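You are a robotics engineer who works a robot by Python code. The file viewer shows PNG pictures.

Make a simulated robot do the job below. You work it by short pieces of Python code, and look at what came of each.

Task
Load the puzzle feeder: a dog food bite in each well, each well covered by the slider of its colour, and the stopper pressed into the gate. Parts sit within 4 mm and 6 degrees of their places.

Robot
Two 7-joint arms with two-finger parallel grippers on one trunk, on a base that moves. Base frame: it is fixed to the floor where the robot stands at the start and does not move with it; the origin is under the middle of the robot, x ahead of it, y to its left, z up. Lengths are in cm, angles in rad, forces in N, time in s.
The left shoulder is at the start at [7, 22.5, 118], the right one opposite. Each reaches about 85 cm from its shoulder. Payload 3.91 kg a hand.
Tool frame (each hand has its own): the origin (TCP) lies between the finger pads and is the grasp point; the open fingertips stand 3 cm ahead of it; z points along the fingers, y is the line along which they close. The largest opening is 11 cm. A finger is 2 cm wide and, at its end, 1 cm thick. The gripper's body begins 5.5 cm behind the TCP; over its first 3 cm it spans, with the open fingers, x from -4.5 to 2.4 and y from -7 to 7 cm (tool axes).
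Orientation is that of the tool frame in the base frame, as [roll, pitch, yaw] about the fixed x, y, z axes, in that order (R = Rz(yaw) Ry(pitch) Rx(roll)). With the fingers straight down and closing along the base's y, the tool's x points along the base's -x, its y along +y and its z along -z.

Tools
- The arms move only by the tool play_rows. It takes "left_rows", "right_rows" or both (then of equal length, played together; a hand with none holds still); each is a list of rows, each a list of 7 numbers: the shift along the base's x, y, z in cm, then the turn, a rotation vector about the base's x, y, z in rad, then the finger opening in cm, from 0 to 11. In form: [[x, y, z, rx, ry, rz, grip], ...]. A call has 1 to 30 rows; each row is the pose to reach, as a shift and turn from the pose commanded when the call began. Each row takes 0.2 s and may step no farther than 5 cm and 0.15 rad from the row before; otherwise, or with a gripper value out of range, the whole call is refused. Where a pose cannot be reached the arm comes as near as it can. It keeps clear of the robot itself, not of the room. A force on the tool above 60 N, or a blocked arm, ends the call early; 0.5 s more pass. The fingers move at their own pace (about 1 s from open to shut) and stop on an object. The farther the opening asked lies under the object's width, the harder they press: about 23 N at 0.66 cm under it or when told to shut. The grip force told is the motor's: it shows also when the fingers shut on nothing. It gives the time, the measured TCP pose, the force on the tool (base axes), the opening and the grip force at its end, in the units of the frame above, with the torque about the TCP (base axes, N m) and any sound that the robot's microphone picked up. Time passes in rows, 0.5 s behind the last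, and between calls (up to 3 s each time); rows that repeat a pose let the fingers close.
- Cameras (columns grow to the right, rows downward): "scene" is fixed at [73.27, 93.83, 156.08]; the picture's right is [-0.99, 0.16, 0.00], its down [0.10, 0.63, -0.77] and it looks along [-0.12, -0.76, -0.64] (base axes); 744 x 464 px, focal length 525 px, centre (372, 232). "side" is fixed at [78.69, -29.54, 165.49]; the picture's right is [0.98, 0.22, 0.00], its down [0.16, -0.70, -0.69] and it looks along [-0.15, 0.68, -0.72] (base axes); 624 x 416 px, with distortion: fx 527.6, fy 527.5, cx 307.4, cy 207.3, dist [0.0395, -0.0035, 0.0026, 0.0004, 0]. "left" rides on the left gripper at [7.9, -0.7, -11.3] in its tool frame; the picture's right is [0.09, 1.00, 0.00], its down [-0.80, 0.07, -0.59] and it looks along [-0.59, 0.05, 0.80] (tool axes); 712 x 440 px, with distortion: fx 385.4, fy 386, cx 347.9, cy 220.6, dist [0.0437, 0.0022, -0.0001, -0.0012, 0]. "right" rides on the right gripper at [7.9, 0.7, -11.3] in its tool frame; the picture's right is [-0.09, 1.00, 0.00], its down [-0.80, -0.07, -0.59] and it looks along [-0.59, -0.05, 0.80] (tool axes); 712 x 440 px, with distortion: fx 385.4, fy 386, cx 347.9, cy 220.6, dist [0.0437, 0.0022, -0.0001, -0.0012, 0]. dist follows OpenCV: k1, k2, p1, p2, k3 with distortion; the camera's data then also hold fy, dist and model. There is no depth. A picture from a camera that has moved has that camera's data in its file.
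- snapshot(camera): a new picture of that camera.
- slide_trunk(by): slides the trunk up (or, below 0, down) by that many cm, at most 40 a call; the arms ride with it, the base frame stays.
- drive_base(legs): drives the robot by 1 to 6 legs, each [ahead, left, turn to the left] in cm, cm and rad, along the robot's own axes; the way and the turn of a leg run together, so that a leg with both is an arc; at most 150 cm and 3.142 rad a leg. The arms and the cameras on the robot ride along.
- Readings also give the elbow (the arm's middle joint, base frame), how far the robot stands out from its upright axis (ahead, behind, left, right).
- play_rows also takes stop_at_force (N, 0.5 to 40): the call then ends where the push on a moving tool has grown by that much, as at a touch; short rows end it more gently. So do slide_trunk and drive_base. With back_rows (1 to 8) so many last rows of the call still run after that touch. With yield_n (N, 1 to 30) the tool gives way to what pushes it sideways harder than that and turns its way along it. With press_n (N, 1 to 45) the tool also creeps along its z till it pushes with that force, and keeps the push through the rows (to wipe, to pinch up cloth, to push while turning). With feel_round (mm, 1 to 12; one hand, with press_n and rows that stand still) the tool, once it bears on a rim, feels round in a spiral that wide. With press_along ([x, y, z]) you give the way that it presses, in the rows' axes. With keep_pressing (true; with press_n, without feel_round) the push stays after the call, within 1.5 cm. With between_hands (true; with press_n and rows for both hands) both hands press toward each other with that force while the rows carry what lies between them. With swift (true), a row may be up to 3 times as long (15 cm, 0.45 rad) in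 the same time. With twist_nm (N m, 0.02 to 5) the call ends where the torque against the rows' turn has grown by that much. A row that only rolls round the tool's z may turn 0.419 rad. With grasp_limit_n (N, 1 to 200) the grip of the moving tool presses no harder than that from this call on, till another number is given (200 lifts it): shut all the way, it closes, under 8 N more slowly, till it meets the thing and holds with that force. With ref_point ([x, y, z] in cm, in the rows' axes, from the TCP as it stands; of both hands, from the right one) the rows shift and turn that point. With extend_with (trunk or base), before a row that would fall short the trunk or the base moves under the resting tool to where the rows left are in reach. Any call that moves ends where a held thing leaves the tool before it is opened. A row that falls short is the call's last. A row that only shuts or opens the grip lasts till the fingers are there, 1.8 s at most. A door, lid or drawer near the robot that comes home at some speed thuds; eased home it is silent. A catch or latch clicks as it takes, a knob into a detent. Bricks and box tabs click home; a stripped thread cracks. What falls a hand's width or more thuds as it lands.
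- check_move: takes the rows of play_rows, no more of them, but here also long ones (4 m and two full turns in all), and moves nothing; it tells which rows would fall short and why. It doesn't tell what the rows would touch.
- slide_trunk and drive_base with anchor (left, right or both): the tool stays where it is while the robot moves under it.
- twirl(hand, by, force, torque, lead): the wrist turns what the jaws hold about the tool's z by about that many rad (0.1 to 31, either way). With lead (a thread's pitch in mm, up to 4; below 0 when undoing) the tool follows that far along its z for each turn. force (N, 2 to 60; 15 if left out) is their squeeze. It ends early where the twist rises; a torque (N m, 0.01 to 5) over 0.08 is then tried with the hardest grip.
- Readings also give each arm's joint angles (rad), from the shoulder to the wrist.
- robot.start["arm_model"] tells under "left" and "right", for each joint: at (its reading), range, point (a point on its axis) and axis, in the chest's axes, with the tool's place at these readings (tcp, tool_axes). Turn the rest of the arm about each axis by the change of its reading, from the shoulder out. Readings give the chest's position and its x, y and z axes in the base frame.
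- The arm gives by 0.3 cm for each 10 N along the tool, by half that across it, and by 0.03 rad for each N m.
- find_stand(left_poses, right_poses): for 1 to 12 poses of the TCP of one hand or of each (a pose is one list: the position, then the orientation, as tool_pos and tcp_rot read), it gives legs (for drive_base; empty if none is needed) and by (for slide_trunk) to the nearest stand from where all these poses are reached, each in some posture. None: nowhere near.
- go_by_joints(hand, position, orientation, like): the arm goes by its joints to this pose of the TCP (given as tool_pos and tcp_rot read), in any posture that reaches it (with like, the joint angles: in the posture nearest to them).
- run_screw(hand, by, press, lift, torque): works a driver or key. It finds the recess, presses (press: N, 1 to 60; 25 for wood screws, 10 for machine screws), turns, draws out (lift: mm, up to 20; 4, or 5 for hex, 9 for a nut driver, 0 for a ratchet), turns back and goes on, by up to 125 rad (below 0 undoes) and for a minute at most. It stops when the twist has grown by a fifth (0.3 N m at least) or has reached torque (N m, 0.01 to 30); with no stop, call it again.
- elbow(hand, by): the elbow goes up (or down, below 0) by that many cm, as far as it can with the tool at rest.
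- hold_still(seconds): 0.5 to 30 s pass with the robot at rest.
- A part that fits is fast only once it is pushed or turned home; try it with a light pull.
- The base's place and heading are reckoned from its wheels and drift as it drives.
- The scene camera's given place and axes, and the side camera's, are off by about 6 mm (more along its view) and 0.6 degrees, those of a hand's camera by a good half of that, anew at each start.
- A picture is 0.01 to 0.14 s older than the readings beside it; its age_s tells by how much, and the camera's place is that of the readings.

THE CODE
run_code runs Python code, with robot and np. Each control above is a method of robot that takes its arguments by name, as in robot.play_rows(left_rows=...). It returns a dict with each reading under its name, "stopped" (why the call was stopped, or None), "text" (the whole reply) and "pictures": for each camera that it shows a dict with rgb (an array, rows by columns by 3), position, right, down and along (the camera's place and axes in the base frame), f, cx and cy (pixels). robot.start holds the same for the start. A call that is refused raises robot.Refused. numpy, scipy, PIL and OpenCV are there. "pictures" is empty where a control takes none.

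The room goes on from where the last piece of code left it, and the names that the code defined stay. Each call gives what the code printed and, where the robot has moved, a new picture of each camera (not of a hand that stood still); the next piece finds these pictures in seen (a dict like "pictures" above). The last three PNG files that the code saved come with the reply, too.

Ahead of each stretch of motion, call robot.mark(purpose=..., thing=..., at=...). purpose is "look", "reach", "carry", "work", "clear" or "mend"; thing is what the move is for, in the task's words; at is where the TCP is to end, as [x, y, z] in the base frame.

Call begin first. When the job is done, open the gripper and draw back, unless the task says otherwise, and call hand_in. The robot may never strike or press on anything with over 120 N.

Request:
begin()

```text
The code runs in /workdir/runs/start0.
t: 0.0
left_tool_pos: [33.06, 44.98, 119.48]
left_tcp_rot: [-3.139, 0.001, -3.141]
left_ft_force: [-0.1, -0.1, 0.3]
left_torque: [-0.01, 0.02, -0.01]
left_grip_width: 10.98
left_grip_force: 0.0
left_joint angles: [0.236, 2.562, -0.113, 1.845, -1.464, 0.977, 1.717]
left_elbow: [2.81, 39.11, 142.9]
right_tool_pos: [49.57, -0.44, 120.95]
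right_tcp_rot: [-3.139, -0.003, 3.14]
right_ft_force: [-0.2, 0.4, 0.1]
right_torque: [0.03, 0.0, -0.02]
right_grip_width: 10.99
right_grip_force: 0.0
right_joint angles: [2.567, -0.105, -2.241, 1.159, -1.463, 1.187, 2.532]
right_elbow: [24.25, -17.91, 142.34]
trunk travel left (down, up): [-67.5, 26.5]
robot x, y, heading: [0.08, -0.02, 0.001]
stands out: [54.7, 26.5, 52.0, 28.4]
chest position: [0.4, 0.23, 118.05]
chest axes: [[1.0, 0.0, -0.0031], [0.0, 1.0, -0.0019], [0.0031, 0.0019, 1.0]]
at 0 s; pictures: scene, right, left, side
```

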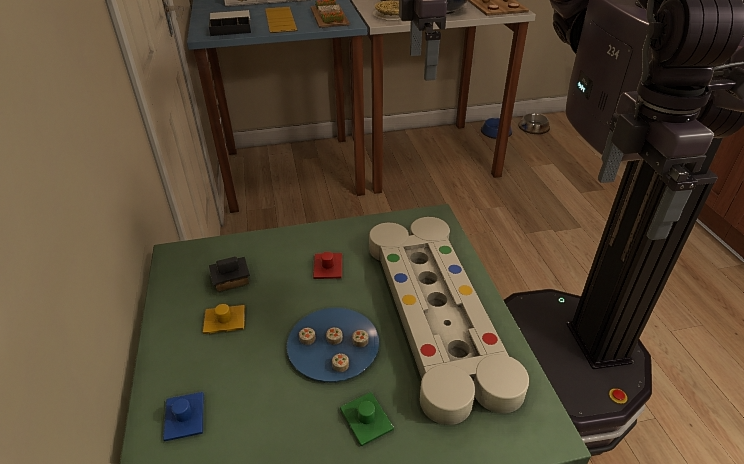

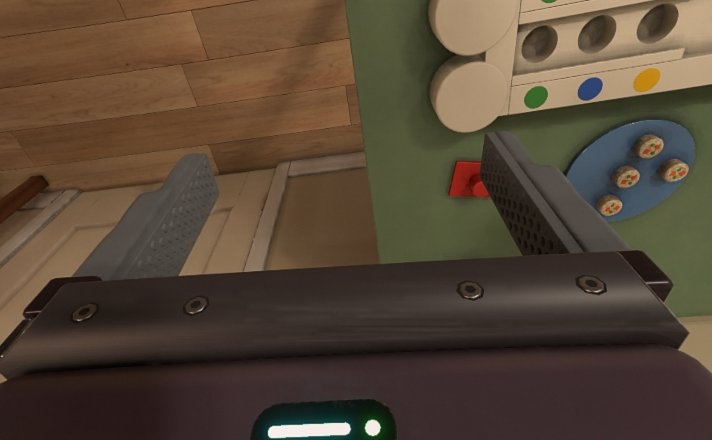

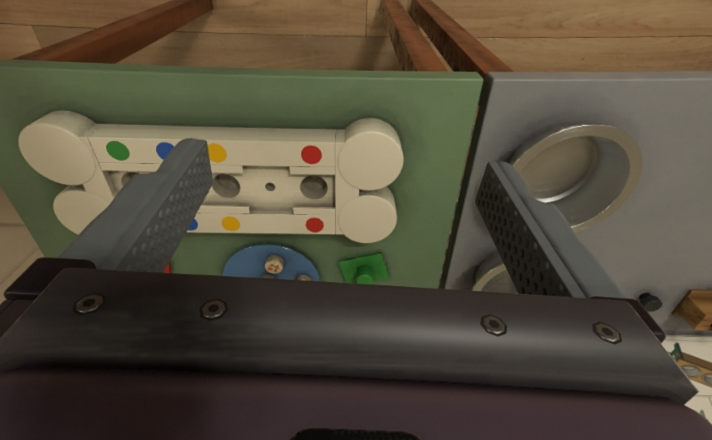

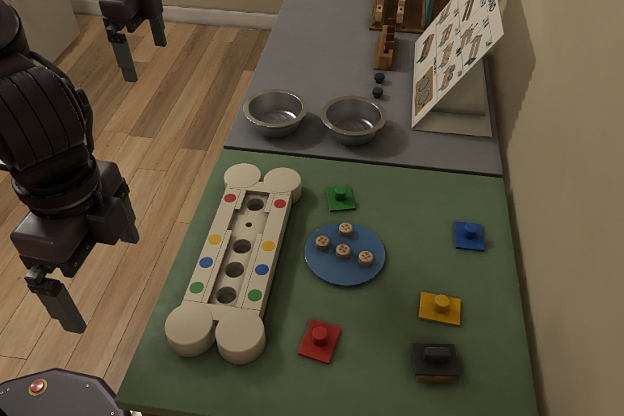

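```python
import cv2, os
from PIL import Image
P=robot.start['pictures']
for k,v in P.items():
    print(k,{a:(b if a!='rgb' else b.shape) for a,b in v.items()})
def crop(img,box,s,name):
    x0,y0,x1,y1=box
    im=cv2.resize(img[y0:y1,x0:x1],None,fx=s,fy=s,interpolation=cv2.INTER_CUBIC)
    Image.fromarray(im).save(name)
crop(P['scene']['rgb'],(350,200,560,440),5,'a.png')
crop(P['side']['rgb'],(150,150,330,380),5,'b.png')
crop(P['left']['rgb'],(10,90,420,300),3,'c.png')
print(robot.start.keys()); print(os.getcwd())
```

```text
scene {'position': array([ 73.27,  93.83, 156.08]), 'right': array([-0.9876,  0.1568,  0.    ]), 'down': array([ 0.0997,  0.6283, -0.7716]), 'along': array([-0.121 , -0.762 , -0.6362]), 'f': 524.9, 'cx': 372.0, 'cy': 232.0, 'age_s': 0.035, 'rgb': (464, 744, 3)}
right {'position': array([ 41.71,   0.44, 132.24]), 'right': array([ 0.0905,  0.9959, -0.002 ]), 'down': array([ 0.8016, -0.0716,  0.5935]), 'along': array([ 0.5909, -0.0553, -0.8048]), 'f': 385.4, 'cx': 347.9, 'cy': 220.6, 'fy': 386.0, 'dist': array([ 0.0437,  0.0022, -0.0001, -0.0012,  0.    ]), 'model': 'radial', 'age_s': 0.025, 'rgb': (440, 712, 3)}
left {'position': array([ 25.14,  44.29, 130.71]), 'right': array([-8.770e-02,  9.961e-01, -3.000e-04]), 'down': array([0.7998, 0.0706, 0.5962]), 'along': array([ 0.5939,  0.0521, -0.8029]), 'f': 385.4, 'cx': 347.9, 'cy': 220.6, 'fy': 386.0, 'dist': array([ 0.0437,  0.0022, -0.0001, -0.0012,  0.    ]), 'model': 'radial', 'age_s': 0.054, 'rgb': (440, 712, 3)}
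side {'position': array([ 78.69, -29.54, 165.49]), 'right': array([0.9753, 0.221 , 0.    ]), 'down': array([ 0.1594, -0.7035, -0.6926]), 'along': array([-0.1531,  0.6755, -0.7213]), 'f': 527.6, 'cx': 307.4, 'cy': 207.3, 'fy': 527.5, 'dist': array([ 0.0395, -0.0035,  0.0026,  0.0004,  0.    ]), 'model': 'radial', 'age_s': 0.031, 'rgb': (416, 624, 3)}
dict_keys(['stopped', 'text', 't', 'left_tool_pos', 'left_tcp_rot', 'left_ft_force', 'left_torque', 'left_grip_width', 'left_grip_force', 'left_joint angles', 'left_elbow', 'right_tool_pos', 'right_tcp_rot', 'right_ft_force', 'right_torque', 'right_grip_width', 'right_grip_force', 'right_joint angles', 'right_elbow', 'trunk travel left (down, up)', 'robot x, y, heading', 'stands out', 'chest position', 'chest axes', 'pictures', 'arm_model'])
/workdir/runs/start0
at 0 s; pictures: a.png, b.png, c.png
```

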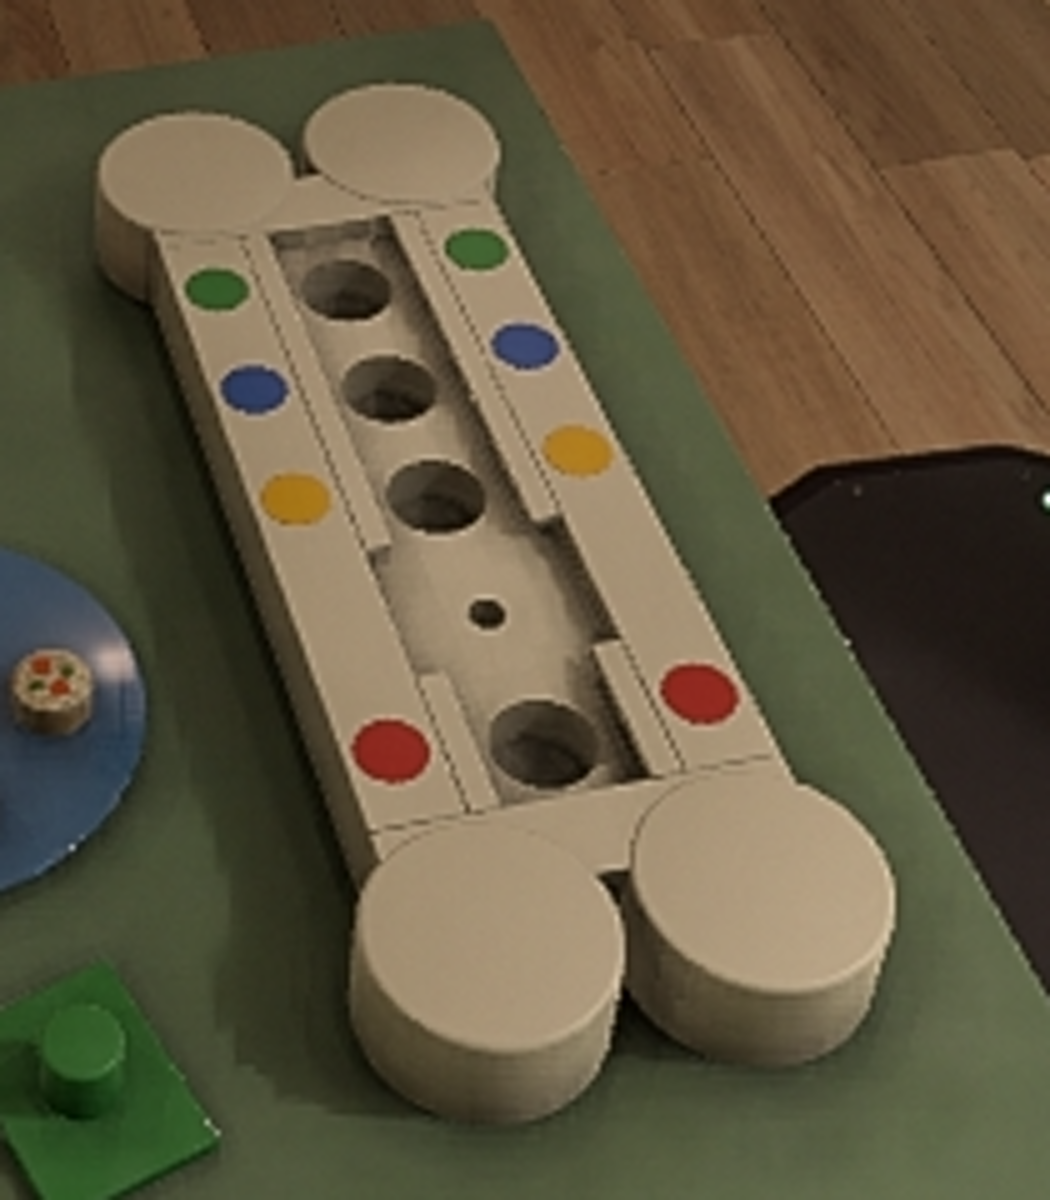

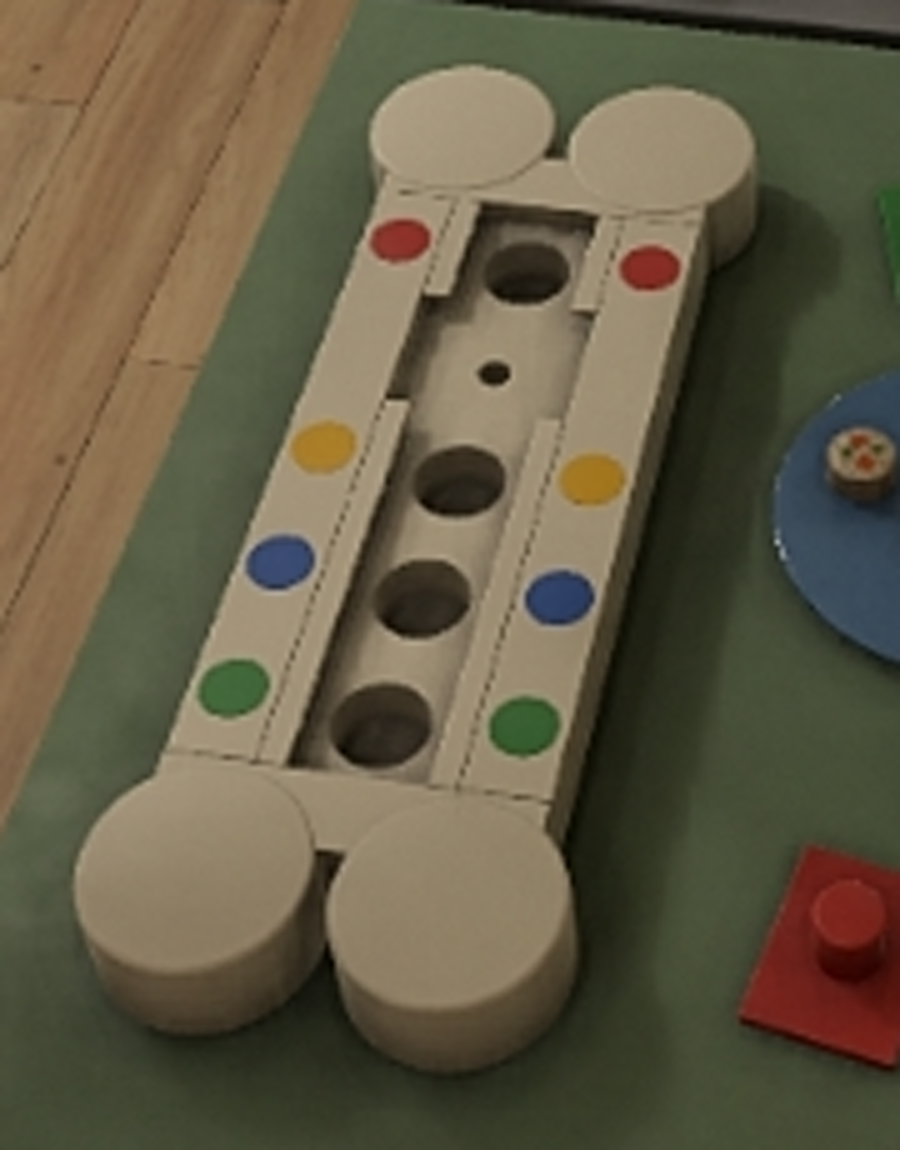

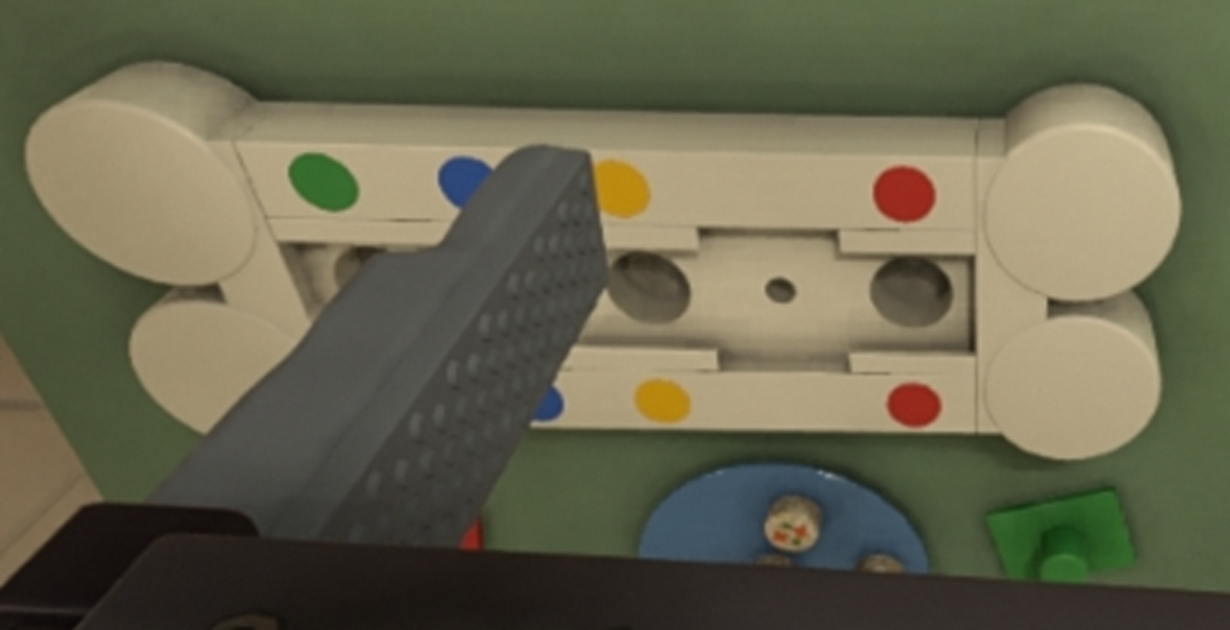

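```python
crop(P['scene']['rgb'],(150,235,410,455),5,'a.png')
crop(P['side']['rgb'],(290,170,500,400),5,'b.png')
crop(P['side']['rgb'],(360,0,520,140),7,'c.png')
```

```text
at 0 s; pictures: a.png, b.png, c.png
```

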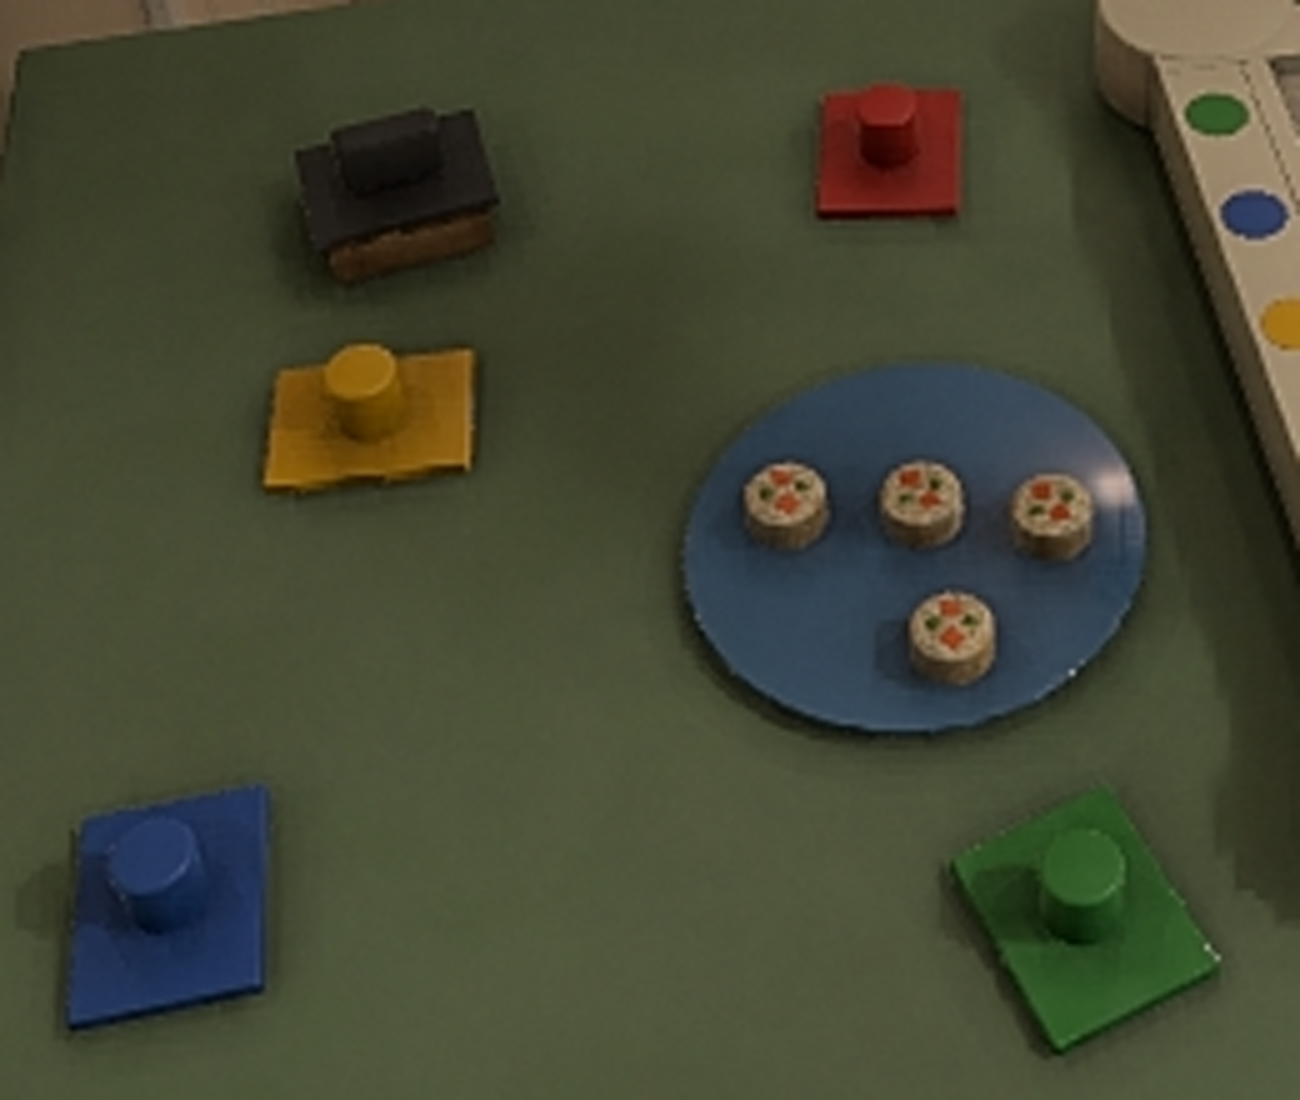

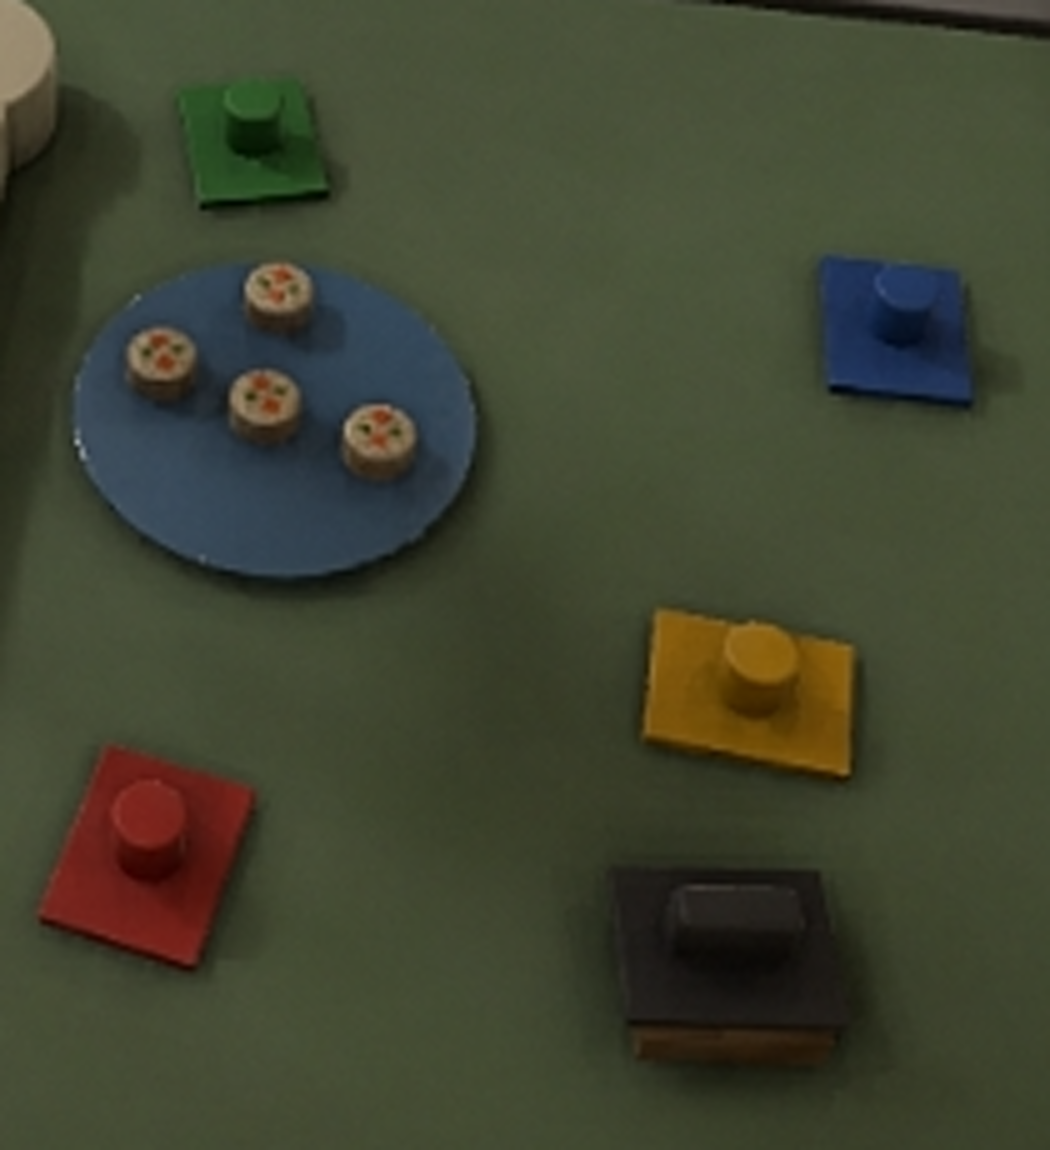

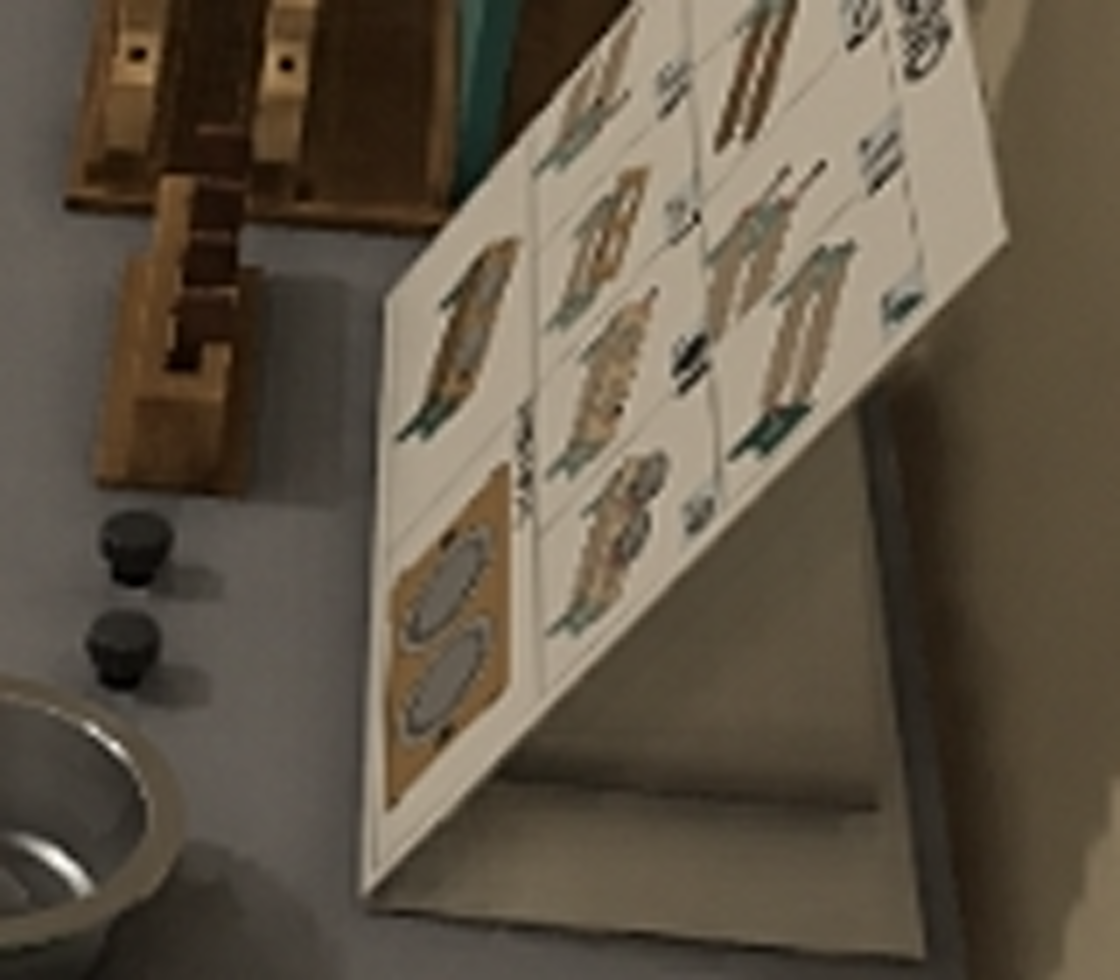

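```python
from scipy.spatial.transform import Rotation as Rot
from scipy.optimize import least_squares
np.set_printoptions(precision=3,suppress=True,linewidth=150)
def camK(c):
    return np.array([[c['f'],0,c['cx']],[0,c.get('fy',c['f']),c['cy']],[0,0,1.]]), np.array(c.get('dist',np.zeros(5)),float)
def camR(c):
    R=np.array([c['right'],c['down'],c['along']],float)
    u,s,vt=np.linalg.svd(R); return u@vt
def proj(c,X):
    X=np.atleast_2d(np.array(X,float)); K,d=camK(c); R=camR(c)
    Y=(X-c['position'])@R.T
    x=Y[:,0]/Y[:,2]; y=Y[:,1]/Y[:,2]; r2=x*x+y*y
    k=1+d[0]*r2+d[1]*r2**2+d[4]*r2**3
    xd=x*k+2*d[2]*x*y+d[3]*(r2+2*x*x); yd=y*k+d[2]*(r2+2*y*y)+2*d[3]*x*y
    return np.c_[K[0,0]*xd+K[0,2],K[1,1]*yd+K[1,2]]
def ray(c,uv):
    K,d=camK(c); uv=np.atleast_2d(np.array(uv,float))
    n=cv2.undistortPoints(uv.reshape(-1,1,2),K,d).reshape(-1,2)
    v=np.c_[n,np.ones(len(n))]@camR(c)
    return v/np.linalg.norm(v,axis=1)[:,None]
def onz(c,uv,z):
    v=ray(c,uv); t=(z-c['position'][2])/v[:,2]
    return c['position']+v*t[:,None]
def tri(obs):
    A=np.zeros((3,3));b=np.zeros(3)
    for c,uv in obs:
        v=ray(c,uv)[0]; M=np.eye(3)-np.outer(v,v); A+=M; b+=M@c['position']
    X=np.linalg.solve(A,b)
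    return X,[ (proj(c,X)[0]-uv).round(1) for c,uv in obs]
def blob(img,uv,r=14):
    # centroid of coloured dot against its ring background
    u,v=int(round(uv[0])),int(round(uv[1]))
    s=img[v-r:v+r+1,u-r:u+r+1].astype(float)
    c0=s[r-1:r+2,r-1:r+2].reshape(-1,3).mean(0)
    d=np.linalg.norm(s-c0,axis=2)
    m=(d<35).astype(np.uint8)
    n,l=cv2.connectedComponents(m); m=(l==l[r,r]).astype(np.uint8)
    m2=cv2.dilate(m,np.ones((3,3),np.uint8),iterations=2); ring=(m2>0)&(cv2.dilate(m,np.ones((3,3),np.uint8))==0)
    bg=np.median(s[ring],axis=0)
    w=np.clip(((s-bg)@(c0-bg))/((c0-bg)@(c0-bg)),0,1)*(cv2.dilate(m,np.ones((3,3),np.uint8))>0)
    yy,xx=np.mgrid[-r:r+1,-r:r+1]
    return np.array([u+(w*xx).sum()/w.sum(),v+(w*yy).sum()/w.sum()]),w.sum()
# N = near robot, F = far
g={'scene':{'gF':(393,258),'bF':(400,278),'yF':(409,300),'rF':(428,350),'gN':(445,250),'bN':(455,269),'yN':(465,290),'rN':(490,338)},
'side':{'gF':(255,295),'bF':(262,269),'yF':(268,246),'rF':(280,204),'gN':(196,287),'bN':(206,262),'yN':(214,239),'rN':(230,198)},
'left':{'yF':(231,223),'rF':(315,225),'gN':(118,150),'rN':(311,154)},
'right':{'gF':(536,97),'bF':(590,88),'yF':(647,79)}}
obs0={k:{n:blob(P[k]['rgb'],uv,18)[0] for n,uv in d.items()} for k,d in g.items()}
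for n in g['scene']:
    print(n,*tri([(P[k],obs0[k][n]) for k in obs0 if n in obs0[k]]), tri([(P[k],obs0[k][n]) for k in ['scene','side']])[0])
```

```text
gF [58.014 20.285 88.105] [array([-2.5, -1. ]), array([ 0.8, -0.5]), array([ 1.5, -5.5])] [57.682 20.363 87.813]
bF [57.675 25.944 88.136] [array([-2.5, -0.9]), array([ 0.8, -0.6]), array([ 1.6, -5.7])] [57.341 26.01  87.847]
yF [57.479 31.422 88.535] [array([-3.6, -3.1]), array([ 1.3, -1.1]), array([ 2. , -4.1]), array([ 1.8, -3.4])] [56.991 31.666 87.871]
rF [56.627 42.745 88.522] [array([-3. , -2.9]), array([ 0.7, -1.1]), array([ 2.2, -4.6])] [56.272 42.968 87.942]
gN [47.618 19.524 88.523] [array([-2.9, -2.7]), array([ 0.9, -1.4]), array([ 2.8, -6. ])] [47.147 19.686 87.821]
bN [46.795 25.347 87.854] [array([-0.6,  0.3]), array([-0.6, -0.3])] [46.795 25.347 87.854]
yN [46.448 30.99  87.887] [array([-0.7,  0.3]), array([-0.6, -0.3])] [46.448 30.99  87.887]
rN [46.173 42.032 88.455] [array([-3.3, -2.7]), array([ 0.7, -0.8]), array([ 2.9, -5. ])] [45.749 42.294 87.934]
at 0 s; pictures: none, as the robot has not moved
```

```python
def un(p,o,s): return (np.array(p,float)+0.5)/s-0.5+np.array(o)
sc={'red':[(823,92),(962,90),(957,208),(818,210),(886,105)],
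'yellow':[(279,371),(474,349),(470,464),(264,485),(361,371)],
'blue':[(82,820),(268,786),(262,985),(69,1020),(153,856)],
'green':[(950,863),(1103,787),(1220,958),(1058,1045),(1084,866)],
'stop':[(295,152),(473,112),(498,196),(314,243)],
'bite':[(786,490),(922,488),(1052,502),(952,621)]}
sd={'red':[(195,963),(41,915),(108,745),(255,791),(149,809)],
'yellow':[(850,772),(644,736),(657,610),(856,646),(761,649)],
'blue':[(972,400),(829,386),(822,256),(964,270),(906,288)],
'green':[(329,190),(201,202),(178,90),(304,79),(252,102)],
'stop':[(848,1021),(629,1019),(610,870),(820,873)],
'bite':[(380,429),(265,394),(161,352),(279,286)]}
G0={}
for k in sc:
    L=[]
    for i,(a,b) in enumerate(zip(sc[k],sd[k])):
        ua,ub=un(a,(150,235),5),un(b,(290,170),5)
        obs0['scene'][k+str(i)]=ua; obs0['side'][k+str(i)]=ub
        X,e=tri([(P['scene'],ua),(P['side'],ub)]); L.append(X); print(k,X,e)
    L=np.array(L);G0[k]=L
    if k!='bite': print('  sides',[ (round(np.linalg.norm(L[(i+1)%4]-L[i]),2), round(np.degrees(np.arctan2(*(L[(i+1)%4]-L[i])[[1,0]])),1)) for i in range(4)],L[:4].mean(0))
# feeder
fs={'lipYF':(367,548),'lipYFin':(389,545),'lipYNin':(533,519),'lipYN':(563,515),'lipRF':(419,677),'lipRFin':(447,673),'lipRNin':(593,646),'lipRN':(620,640),'hole':(486,613),'wG':(346,290),'wB':(389,388),'wY':(436,496),'wR':(544,743),'endGF':(268,235),'endGN':(388,215),'endRF':(499,805),'endRN':(650,775)}
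fd={'lipYF':(560,422),'lipYFin':(535,419),'lipYNin':(410,402),'lipYN':(386,398),'lipRF':(595,312),'lipRFin':(572,309),'lipRNin':(449,295),'lipRN':(425,293),'hole':(494,373),'wG':(381,725),'wB':(422,598),'wY':(459,481),'wR':(526,273),'endGF':(430,785),'endGN':(289,765),'endRF':(598,214),'endRN':(480,202)}
for k in fs:
    ua,ub=un(fs[k],(350,200),5),un(fd[k],(150,150),5)
    obs0['scene'][k]=ua; obs0['side'][k]=ub
    X,e=tri([(P['scene'],ua),(P['side'],ub)]);G0[k]=X;print(k,X,e)
print('table',onz(P['scene'],[(154,244),(447,204),(590,463)],83),onz(P['side'],[(224,146),(503,177),(116,404)],83))
```

```text
red [72.562 12.603 84.219] [array([-0.9,  0.1]), array([-1.1, -0.2])]
red [67.025 13.245 84.073] [array([-1.5,  0.3]), array([-1.8, -0.4])]
red [67.912 20.131 84.119] [array([-1.1,  0.2]), array([-1.2, -0.3])]
red [73.308 19.431 84.169] [array([-1.2,  0.2]), array([-1.3, -0.2])]
red [70.172 16.486 86.626] [array([-0.8,  0.2]), array([-0.9, -0.2])]
  sides [(np.float64(5.58), np.float64(173.4)), (np.float64(6.94), np.float64(82.7)), (np.float64(5.44), np.float64(-7.4)), (np.float64(6.87), np.float64(-96.2))] [70.202 16.352 84.145]
yellow [93.416 24.764 84.256] [array([-1.6,  0. ]), array([-1.7, -0.1])]
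yellow [86.371 24.697 84.142] [array([-1.3,  0.1]), array([-1.3, -0.1])]
yellow [86.395 30.216 84.122] [array([-1.5,  0.1]), array([-1.5, -0.1])]
yellow [93.497 30.142 84.254] [array([-1.8,  0. ]), array([-1.7, -0. ])]
yellow [89.856 27.522 86.638] [array([-1.4,  0. ]), array([-1.4, -0.1])]
  sides [(np.float64(7.05), np.float64(-179.4)), (np.float64(5.52), np.float64(89.7)), (np.float64(7.1), np.float64(-0.6)), (np.float64(5.38), np.float64(-90.9))] [89.92  27.455 84.193]
blue [97.78  42.928 84.259] [array([-1.3,  0. ]), array([-1. ,  0.1])]
blue [92.265 42.502 84.134] [array([-1.6,  0.1]), array([-1.3,  0. ])]
blue [91.786 49.462 84.237] [array([-1.5,  0.1]), array([-1.,  0.])]
blue [97.326 49.773 84.381] [array([-2.5,  0.1]), array([-1.7,  0.1])]
blue [94.729 46.166 86.584] [array([-1.3,  0.1]), array([-1.,  0.])]
  sides [(np.float64(5.53), np.float64(-175.6)), (np.float64(6.98), np.float64(93.9)), (np.float64(5.55), np.float64(3.2)), (np.float64(6.86), np.float64(-86.2))] [94.789 46.166 84.253]
green [71.288 48.692 84.279] [array([-1.1,  0.2]), array([-0.8, -0.1])]
green [66.177 46.79  84.284] [array([-0.6,  0.1]), array([-0.4, -0.1])]
green [63.776 53.173 84.409] [array([-1.3,  0.3]), array([-0.9, -0.2])]
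green [68.993 55.106 84.391] [array([-2. ,  0.5]), array([-1.3, -0.3])]
green [67.452 50.886 86.615] [array([-1.1,  0.3]), array([-0.8, -0.2])]
  sides [(np.float64(5.45), np.float64(-159.6)), (np.float64(6.82), np.float64(110.6)), (np.float64(5.56), np.float64(20.3)), (np.float64(6.81), np.float64(-70.3))] [67.559 50.94  84.341]
stop [93.317 14.538 85.734] [array([-1.3, -0. ]), array([-1.6, -0.1])]
stop [86.531 13.107 85.579] [array([-1.3,  0.1]), array([-1.5, -0.2])]
stop [85.461 18.228 85.652] [array([-1.5,  0.1]), array([-1.7, -0.2])]
stop [92.273 19.693 85.648] [array([-1.6,  0. ]), array([-1.7, -0.1])]
  sides [(np.float64(6.94), np.float64(-168.1)), (np.float64(5.23), np.float64(101.8)), (np.float64(6.97), np.float64(12.1)), (np.float64(5.26), np.float64(-78.6))] [89.395 16.392 85.653]
bite [75.332 34.821 86.083] [array([-1.2,  0.2]), array([-1.1, -0.2])]
bite [70.747 35.513 86.136] [array([-1.1,  0.2]), array([-1. , -0.2])]
bite [66.417 36.76  86.078] [array([-0.9,  0.2]), array([-0.8, -0.2])]
bite [70.331 41.152 86.147] [array([-1.1,  0.2]), array([-0.9, -0.2])]
lipYF [54.971 34.254 87.793] [array([-0.7,  0.2]), array([-0.6, -0.2])]
lipYFin [54.073 34.189 87.767] [array([-0.1,  0. ]), array([-0.1, -0. ])]
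lipYNin [48.952 33.917 87.862] [array([-0.8,  0.3]), array([-0.7, -0.3])]
lipYN [47.915 33.921 87.868] [array([-1. ,  0.4]), array([-0.9, -0.4])]
lipRF [54.673 40.157 87.888] [array([-1. ,  0.3]), array([-0.8, -0.3])]
lipRFin [53.714 40.129 87.873] [array([-1. ,  0.4]), array([-0.8, -0.3])]
lipRNin [48.616 39.789 87.877] [array([-1. ,  0.4]), array([-0.8, -0.3])]
lipRN [47.639 39.681 87.877] [array([-1. ,  0.4]), array([-0.8, -0.3])]
hole [51.369 36.963 86.833] [array([-0.7,  0.2]), array([-0.6, -0.2])]
wG [52.399 20.022 86.711] [array([-0.7,  0.2]), array([-0.8, -0.3])]
wB [52.054 25.673 86.766] [array([-0.8,  0.3]), array([-0.8, -0.3])]
wY [51.689 31.336 86.783] [array([-0.7,  0.3]), array([-0.7, -0.2])]
wR [50.983 42.624 86.828] [array([-0.8,  0.3]), array([-0.7, -0.3])]
endGF [55.1   17.436 87.683] [array([-1.1,  0.4]), array([-1.2, -0.4])]
endGN [50.122 17.099 87.771] [array([-0.9,  0.4]), array([-1.1, -0.4])]
endRF [53.373 45.555 87.948] [array([-0.6,  0.2]), array([-0.4, -0.2])]
endRN [48.323 45.18  87.931] [array([-0.6,  0.2]), array([-0.5, -0.2])]
table [[105.849   2.983  83.   ]
 [ 40.424  -1.127  83.   ]
 [ 36.772  62.343  83.   ]] [[ 36.768  63.443  83.   ]
 [102.574  66.98   83.   ]
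 [ 41.149  -1.023  83.   ]]
at 0 s; pictures: none, as the robot has not moved
```

```python
am=robot.start['arm_model']
import pprint; pprint.pprint(am['left'])
def pose(p,deg): return [float(p[0]),float(p[1]),float(p[2]),float(np.pi),0.0,float((np.pi+np.radians(deg)+np.pi)%(2*np.pi)-np.pi)]
poses=[pose((52.4,20,90),3.6),pose((51,42.6,90),3.6),pose((70,16.4,88),83),pose((89.9,27.5,88),0),pose((94.8,46.2,88),94),pose((67.5,51,88),-70),pose((89.4,16.4,89),12)]
print(robot.find_stand(left_poses=poses))
for p in poses: print(p[:3],robot.find_stand(left_poses=[p]))
print(robot.find_stand(left_poses=[pose((94.8,46.2,88),-86)]))
```

```text
{'at': [0.23544, 2.56145, -0.11362, 1.84446, -1.46346, 0.97704, 1.71671],
 'axis': [[0.0, -1.0, -0.0019],
          [0.9717, -0.0004, 0.2363],
          [0.1976, -0.5466, -0.8137],
          [0.0185, 0.832, -0.5544],
          [-0.0746, -0.5518, -0.8306],
          [-0.9893, 0.1455, -0.0078],
          [-0.0082, -0.0021, 1.0]],
 'point': [[6.63, 15.28, 0.07],
           [6.63, 22.28, 0.08],
           [4.86, 27.2, 7.41],
           [2.67, 38.86, 24.84],
           [31.23, 38.35, 25.03],
           [32.17, 44.51, 20.85],
           [32.22, 44.52, 15.35]],
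 'range': [[-1.15192, 2.96706],
           [-0.40143, 2.56563],
           [-2.56563, 2.56563],
           [0.03491, 2.51327],
           [-1.46608, 1.46608],
           [-2.00713, 2.00713],
           [-3.00197, 3.00197]],
 'slides': [False, False, False, False, False, False, False],
 'tcp': [32.33, 44.55, 1.85],
 'tool_axes': [[-1.0, 0.0001, -0.0082],
               [0.0001, 1.0, 0.0021],
               [0.0082, 0.0021, -1.0]]}
{'stopped': None, 'text': 'legs: [[67.5, -22.5, 0.0]]\nby: 10.0', 'legs': [[67.5, -22.5, 0.0]], 'by': 10.0, 'pictures': {}}
[52.4, 20.0, 90.0] {'stopped': None, 'text': 'legs: []\nby: 0.0', 'legs': [], 'by': 0.0, 'pictures': {}}
[51.0, 42.6, 90.0] {'stopped': None, 'text': 'legs: []\nby: 0.0', 'legs': [], 'by': 0.0, 'pictures': {}}
[70.0, 16.4, 88.0] {'stopped': None, 'text': 'legs: [[7.5, 0.0, 0.0], [0.0, 0.0, -0.262]]\nby: 0.0', 'legs': [[7.5, 0.0, 0.0], [0.0, 0.0, -0.262]], 'by': 0.0, 'pictures': {}}
[89.9, 27.5, 88.0] {'stopped': None, 'text': 'legs: [[45.0, -30.0, 0.0]]\nby: 0.0', 'legs': [[45.0, -30.0, 0.0]], 'by': 0.0, 'pictures': {}}
[94.8, 46.2, 88.0] {'stopped': None, 'text': 'legs: [[67.5, -22.5, 0.0]]\nby: 0.0', 'legs': [[67.5, -22.5, 0.0]], 'by': 0.0, 'pictures': {}}
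[67.5, 51.0, 88.0] {'stopped': None, 'text': 'legs: [[15.0, 15.0, 0.0]]\nby: 0.0', 'legs': [[15.0, 15.0, 0.0]], 'by': 0.0, 'pictures': {}}
[89.4, 16.4, 89.0] {'stopped': None, 'text': 'legs: [[37.5, -30.0, 0.0]]\nby: 0.0', 'legs': [[37.5, -30.0, 0.0]], 'by': 0.0, 'pictures': {}}
{'stopped': None, 'text': 'legs: [[67.5, -22.5, 0.0]]\nby: 0.0', 'legs': [[67.5, -22.5, 0.0]], 'by': 0.0, 'pictures': {}}
at 0 s; pictures: scene, side
```

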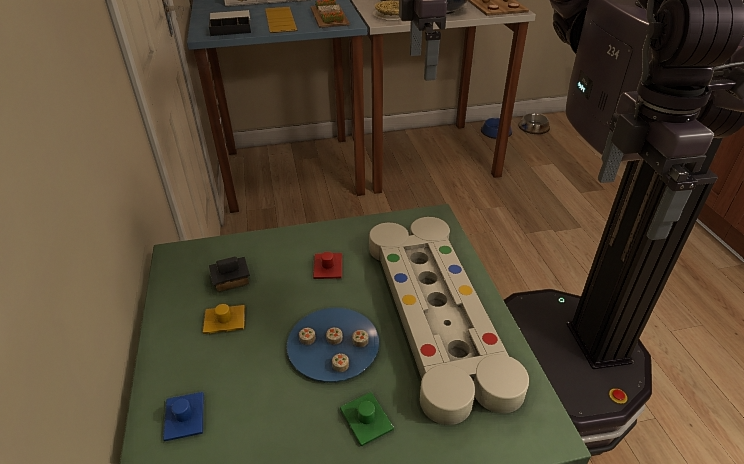

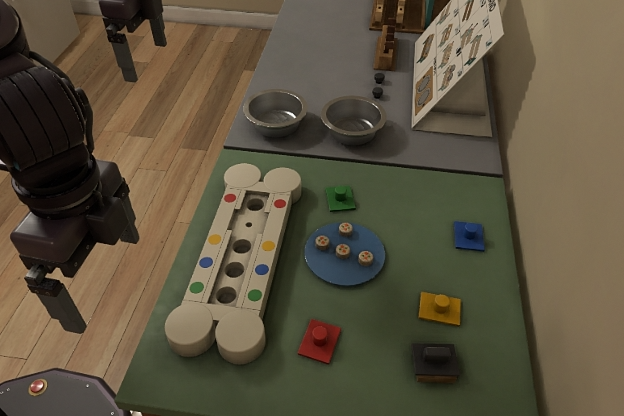

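```python
def bright(img,g=0.6): return (255*(img/255.)**g).astype(np.uint8)
crop(bright(P['left']['rgb']),(0,0,560,120),2.5,'a.png')
crop(bright(P['scene']['rgb']),(480,0,744,464),2.5,'b.png')
crop(bright(P['side']['rgb']),(0,330,200,416),5,'c.png')
print('wall floor',onz(P['scene'],[(228,228),(225,152),(350,137),(520,115)],0))
print('other tables feet',onz(P['scene'],[(234,212),(360,194),(378,192),(497,177),(492,128),(534,124)],0))
print('right cam wall',onz(P['right'],[(60,190),(280,163),(360,153)],0))
```

```text
wall floor [[ 110.215 -106.704    0.   ]
 [ 115.526 -177.554    0.   ]
 [  42.575 -183.515    0.   ]
 [ -68.524 -194.621    0.   ]]
other tables feet [[ 107.961 -118.943    0.   ]
 [  44.859 -124.318    0.   ]
 [  35.456 -124.623    0.   ]
 [ -29.779 -128.354    0.   ]
 [ -45.105 -180.891    0.   ]
 [ -72.648 -181.739    0.   ]]
right cam wall [[ 113.84  -120.153    0.   ]
 [ 109.217  -32.081    0.   ]
 [ 107.718   -1.236    0.   ]]
at 0 s; pictures: a.png, b.png, c.png
```

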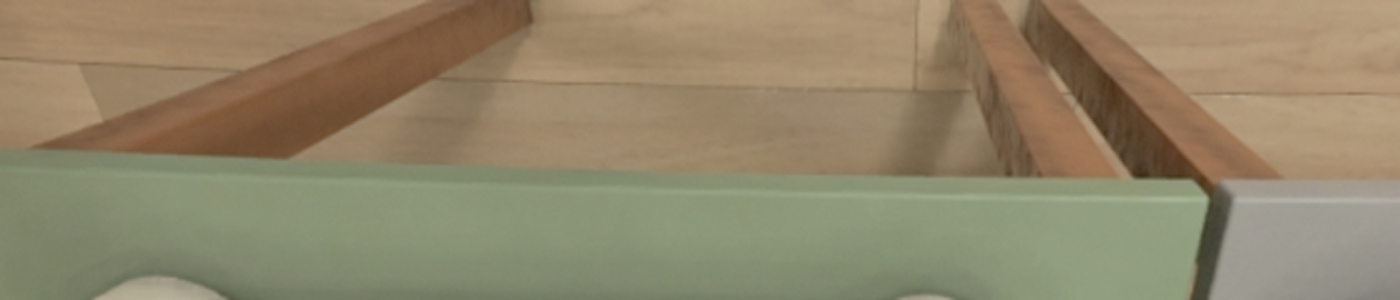

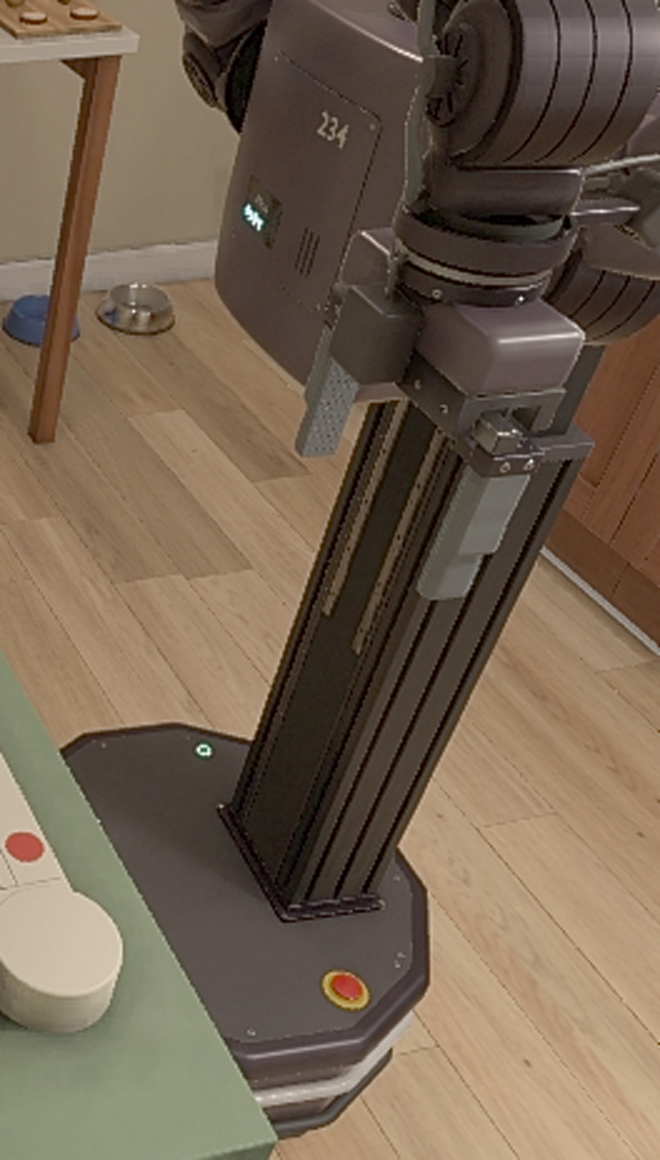

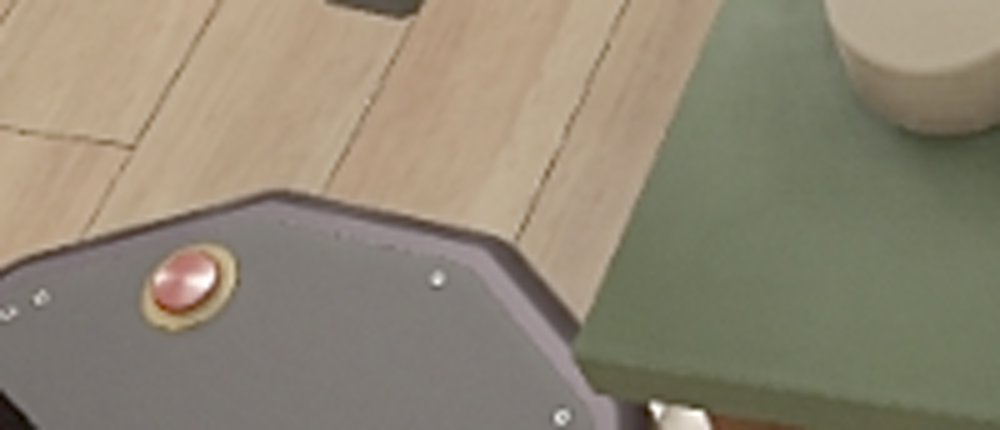

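```python
es=un((346,987),(480,0),2.5); ed=un((186,280),(0,330),5)
print('estop',tri([(P['scene'],es),(P['side'],ed)]))
zb=tri([(P['scene'],es),(P['side'],ed)])[0][2]-1.5
print(onz(P['scene'],[un(p,(480,0),2.5) for p in [(62,750),(85,735),(173,724),(250,742),(398,850),(428,892),(428,990),(365,1055),(250,1075)]],zb-1))
print('column',onz(P['scene'],[un(p,(480,0),2.5) for p in [(220,808),(282,918),(384,906)]],zb+1))
print(onz(P['side'],[un(p,(0,330),5) for p in [(0,272),(278,190),(510,240),(585,335)]],zb-1))
print('leg foot',onz(P['left'],[un((532,22),(0,0),2.5)],0))
for z in [0,20,40,60,70]:
    print(z,onz(P['left'],[un(p,(0,0),2.5) for p in [(35,146),(150,150),(290,156),(1010,176),(1130,178),(1210,180),(1280,178)]],z)[:,:2].ravel())
print('chest', onz(P['scene'],[un((216,280),(480,0),2.5),un((310,400),(480,0),2.5)],100))
```

```text
estop (array([-9.669, 19.533, 24.318]), [array([-1. ,  0.4]), array([-1.1, -0.5])])
[[  8.037 -23.226  21.818]
 [  3.837 -25.465  21.818]
 [ -9.286 -25.558  21.818]
 [-18.484 -20.557  21.818]
 [-28.588   0.313  21.818]
 [-28.695   7.015  21.818]
 [-20.854  19.906  21.818]
 [ -9.24   26.456  21.818]
 [  4.567  26.707  21.818]]
column [[ -7.819  -8.359  23.818]
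 [ -7.606   9.084  23.818]
 [-20.713   9.39   23.818]]
[[-21.281  18.634  21.818]
 [ -8.837  26.282  21.818]
 [  5.689  26.282  21.818]
 [ 12.48   22.076  21.818]]
leg foot [[47.573  6.049  0.   ]]
0 [ 68.164 -56.557  67.064 -43.022  65.899 -26.184  59.496  65.552  58.462  81.155  57.891  91.558  56.961 100.475]
20 [ 61.581 -41.126  60.649 -29.662  59.662 -15.401  54.239  62.298  53.364  75.514  52.88   84.325  52.092  91.878]
40 [ 54.998 -25.696  54.234 -16.303  53.426  -4.618  48.982  59.045  48.265  69.873  47.868  77.093  47.223  83.281]
60 [ 48.415 -10.265  47.819  -2.943  47.189   6.166  43.726  55.792  43.166  64.233  42.857  69.86   42.354  74.684]
70 [45.123 -2.55  44.612  3.737 44.071 11.557 41.097 54.165 40.617 61.412 40.352 66.244 39.92  70.386]
chest [[ 11.118  -9.707 100.   ]
 [ 12.871  11.348 100.   ]]
at 0 s; pictures: none, as the robot has not moved
```

```python
def rel(p,deg,st):
    th=np.radians(st[2]); c,s=np.cos(th),np.sin(th)
    dx,dy=p[0]-st[0],p[1]-st[1]
    return pose((c*dx+s*dy+0.08,-s*dx+c*dy,p[2]),deg-st[2])
T={'wG':((52.4,20,90.5),3.6),'gate':((51.4,37,90.5),3.6),'wR':((51,42.6,90.5),3.6),'bite':((75.3,34.8,88),3.6),'red+':((70,16.4,87.5),83),'red-':((70,16.4,87.5),-97),'yel':((89.9,27.5,87.5),0),'blue+':((94.8,46.2,87.5),94),'blue-':((94.8,46.2,87.5),-86),'grn-':((67.5,51,87.5),-70),'grn+':((67.5,51,87.5),110),'stop':((89.4,16.4,89),12)}
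for st in [(25,30,0),(25,30,-6),(25,30,-12),(25,30,-20)]:
    print(st)
    for h in ['left','right']:
        o=[]
        for k,(p,d) in T.items():
            r=robot.find_stand(**{h+'_poses':[rel(p,d,st)]})
            o.append(k+':'+('OK' if r.get('legs')==[] and r.get('by')==0 else ('by%s'%r['by'] if r.get('legs')==[] else 'x')))
        print('  ',h,' '.join(o))
```

```text
(25, 30, 0)
   left wG:by10.0 gate:by10.0 wR:by10.0 bite:by10.0 red+:by-10.0 red-:by-10.0 yel:x blue+:x blue-:x grn-:OK grn+:OK stop:x
   right wG:by-10.0 gate:by10.0 wR:by10.0 bite:OK red+:OK red-:OK yel:x blue+:x blue-:x grn-:x grn+:x stop:x
(25, 30, -6)
   left wG:by-10.0 gate:by10.0 wR:by10.0 bite:OK red+:x red-:x yel:x blue+:x blue-:x grn-:OK grn+:OK stop:x
   right wG:by10.0 gate:by-10.0 wR:by20.0 bite:x red+:OK red-:OK yel:x blue+:x blue-:x grn-:x grn+:x stop:x
(25, 30, -12)
   left wG:by10.0 gate:by10.0 wR:by10.0 bite:OK red+:OK red-:OK yel:x blue+:x blue-:x grn-:OK grn+:OK stop:x
   right wG:by10.0 gate:by10.0 wR:x bite:x red+:OK red-:OK yel:x blue+:x blue-:x grn-:x grn+:x stop:x
(25, 30, -20)
   left wG:by-10.0 gate:x wR:by20.0 bite:OK red+:OK red-:OK yel:x blue+:x blue-:x grn-:OK grn+:OK stop:x
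   right wG:by-10.0 gate:x wR:x bite:x red+:OK red-:OK yel:x blue+:x blue-:x grn-:x grn+:x stop:x
at 0 s; pictures: scene, side
```

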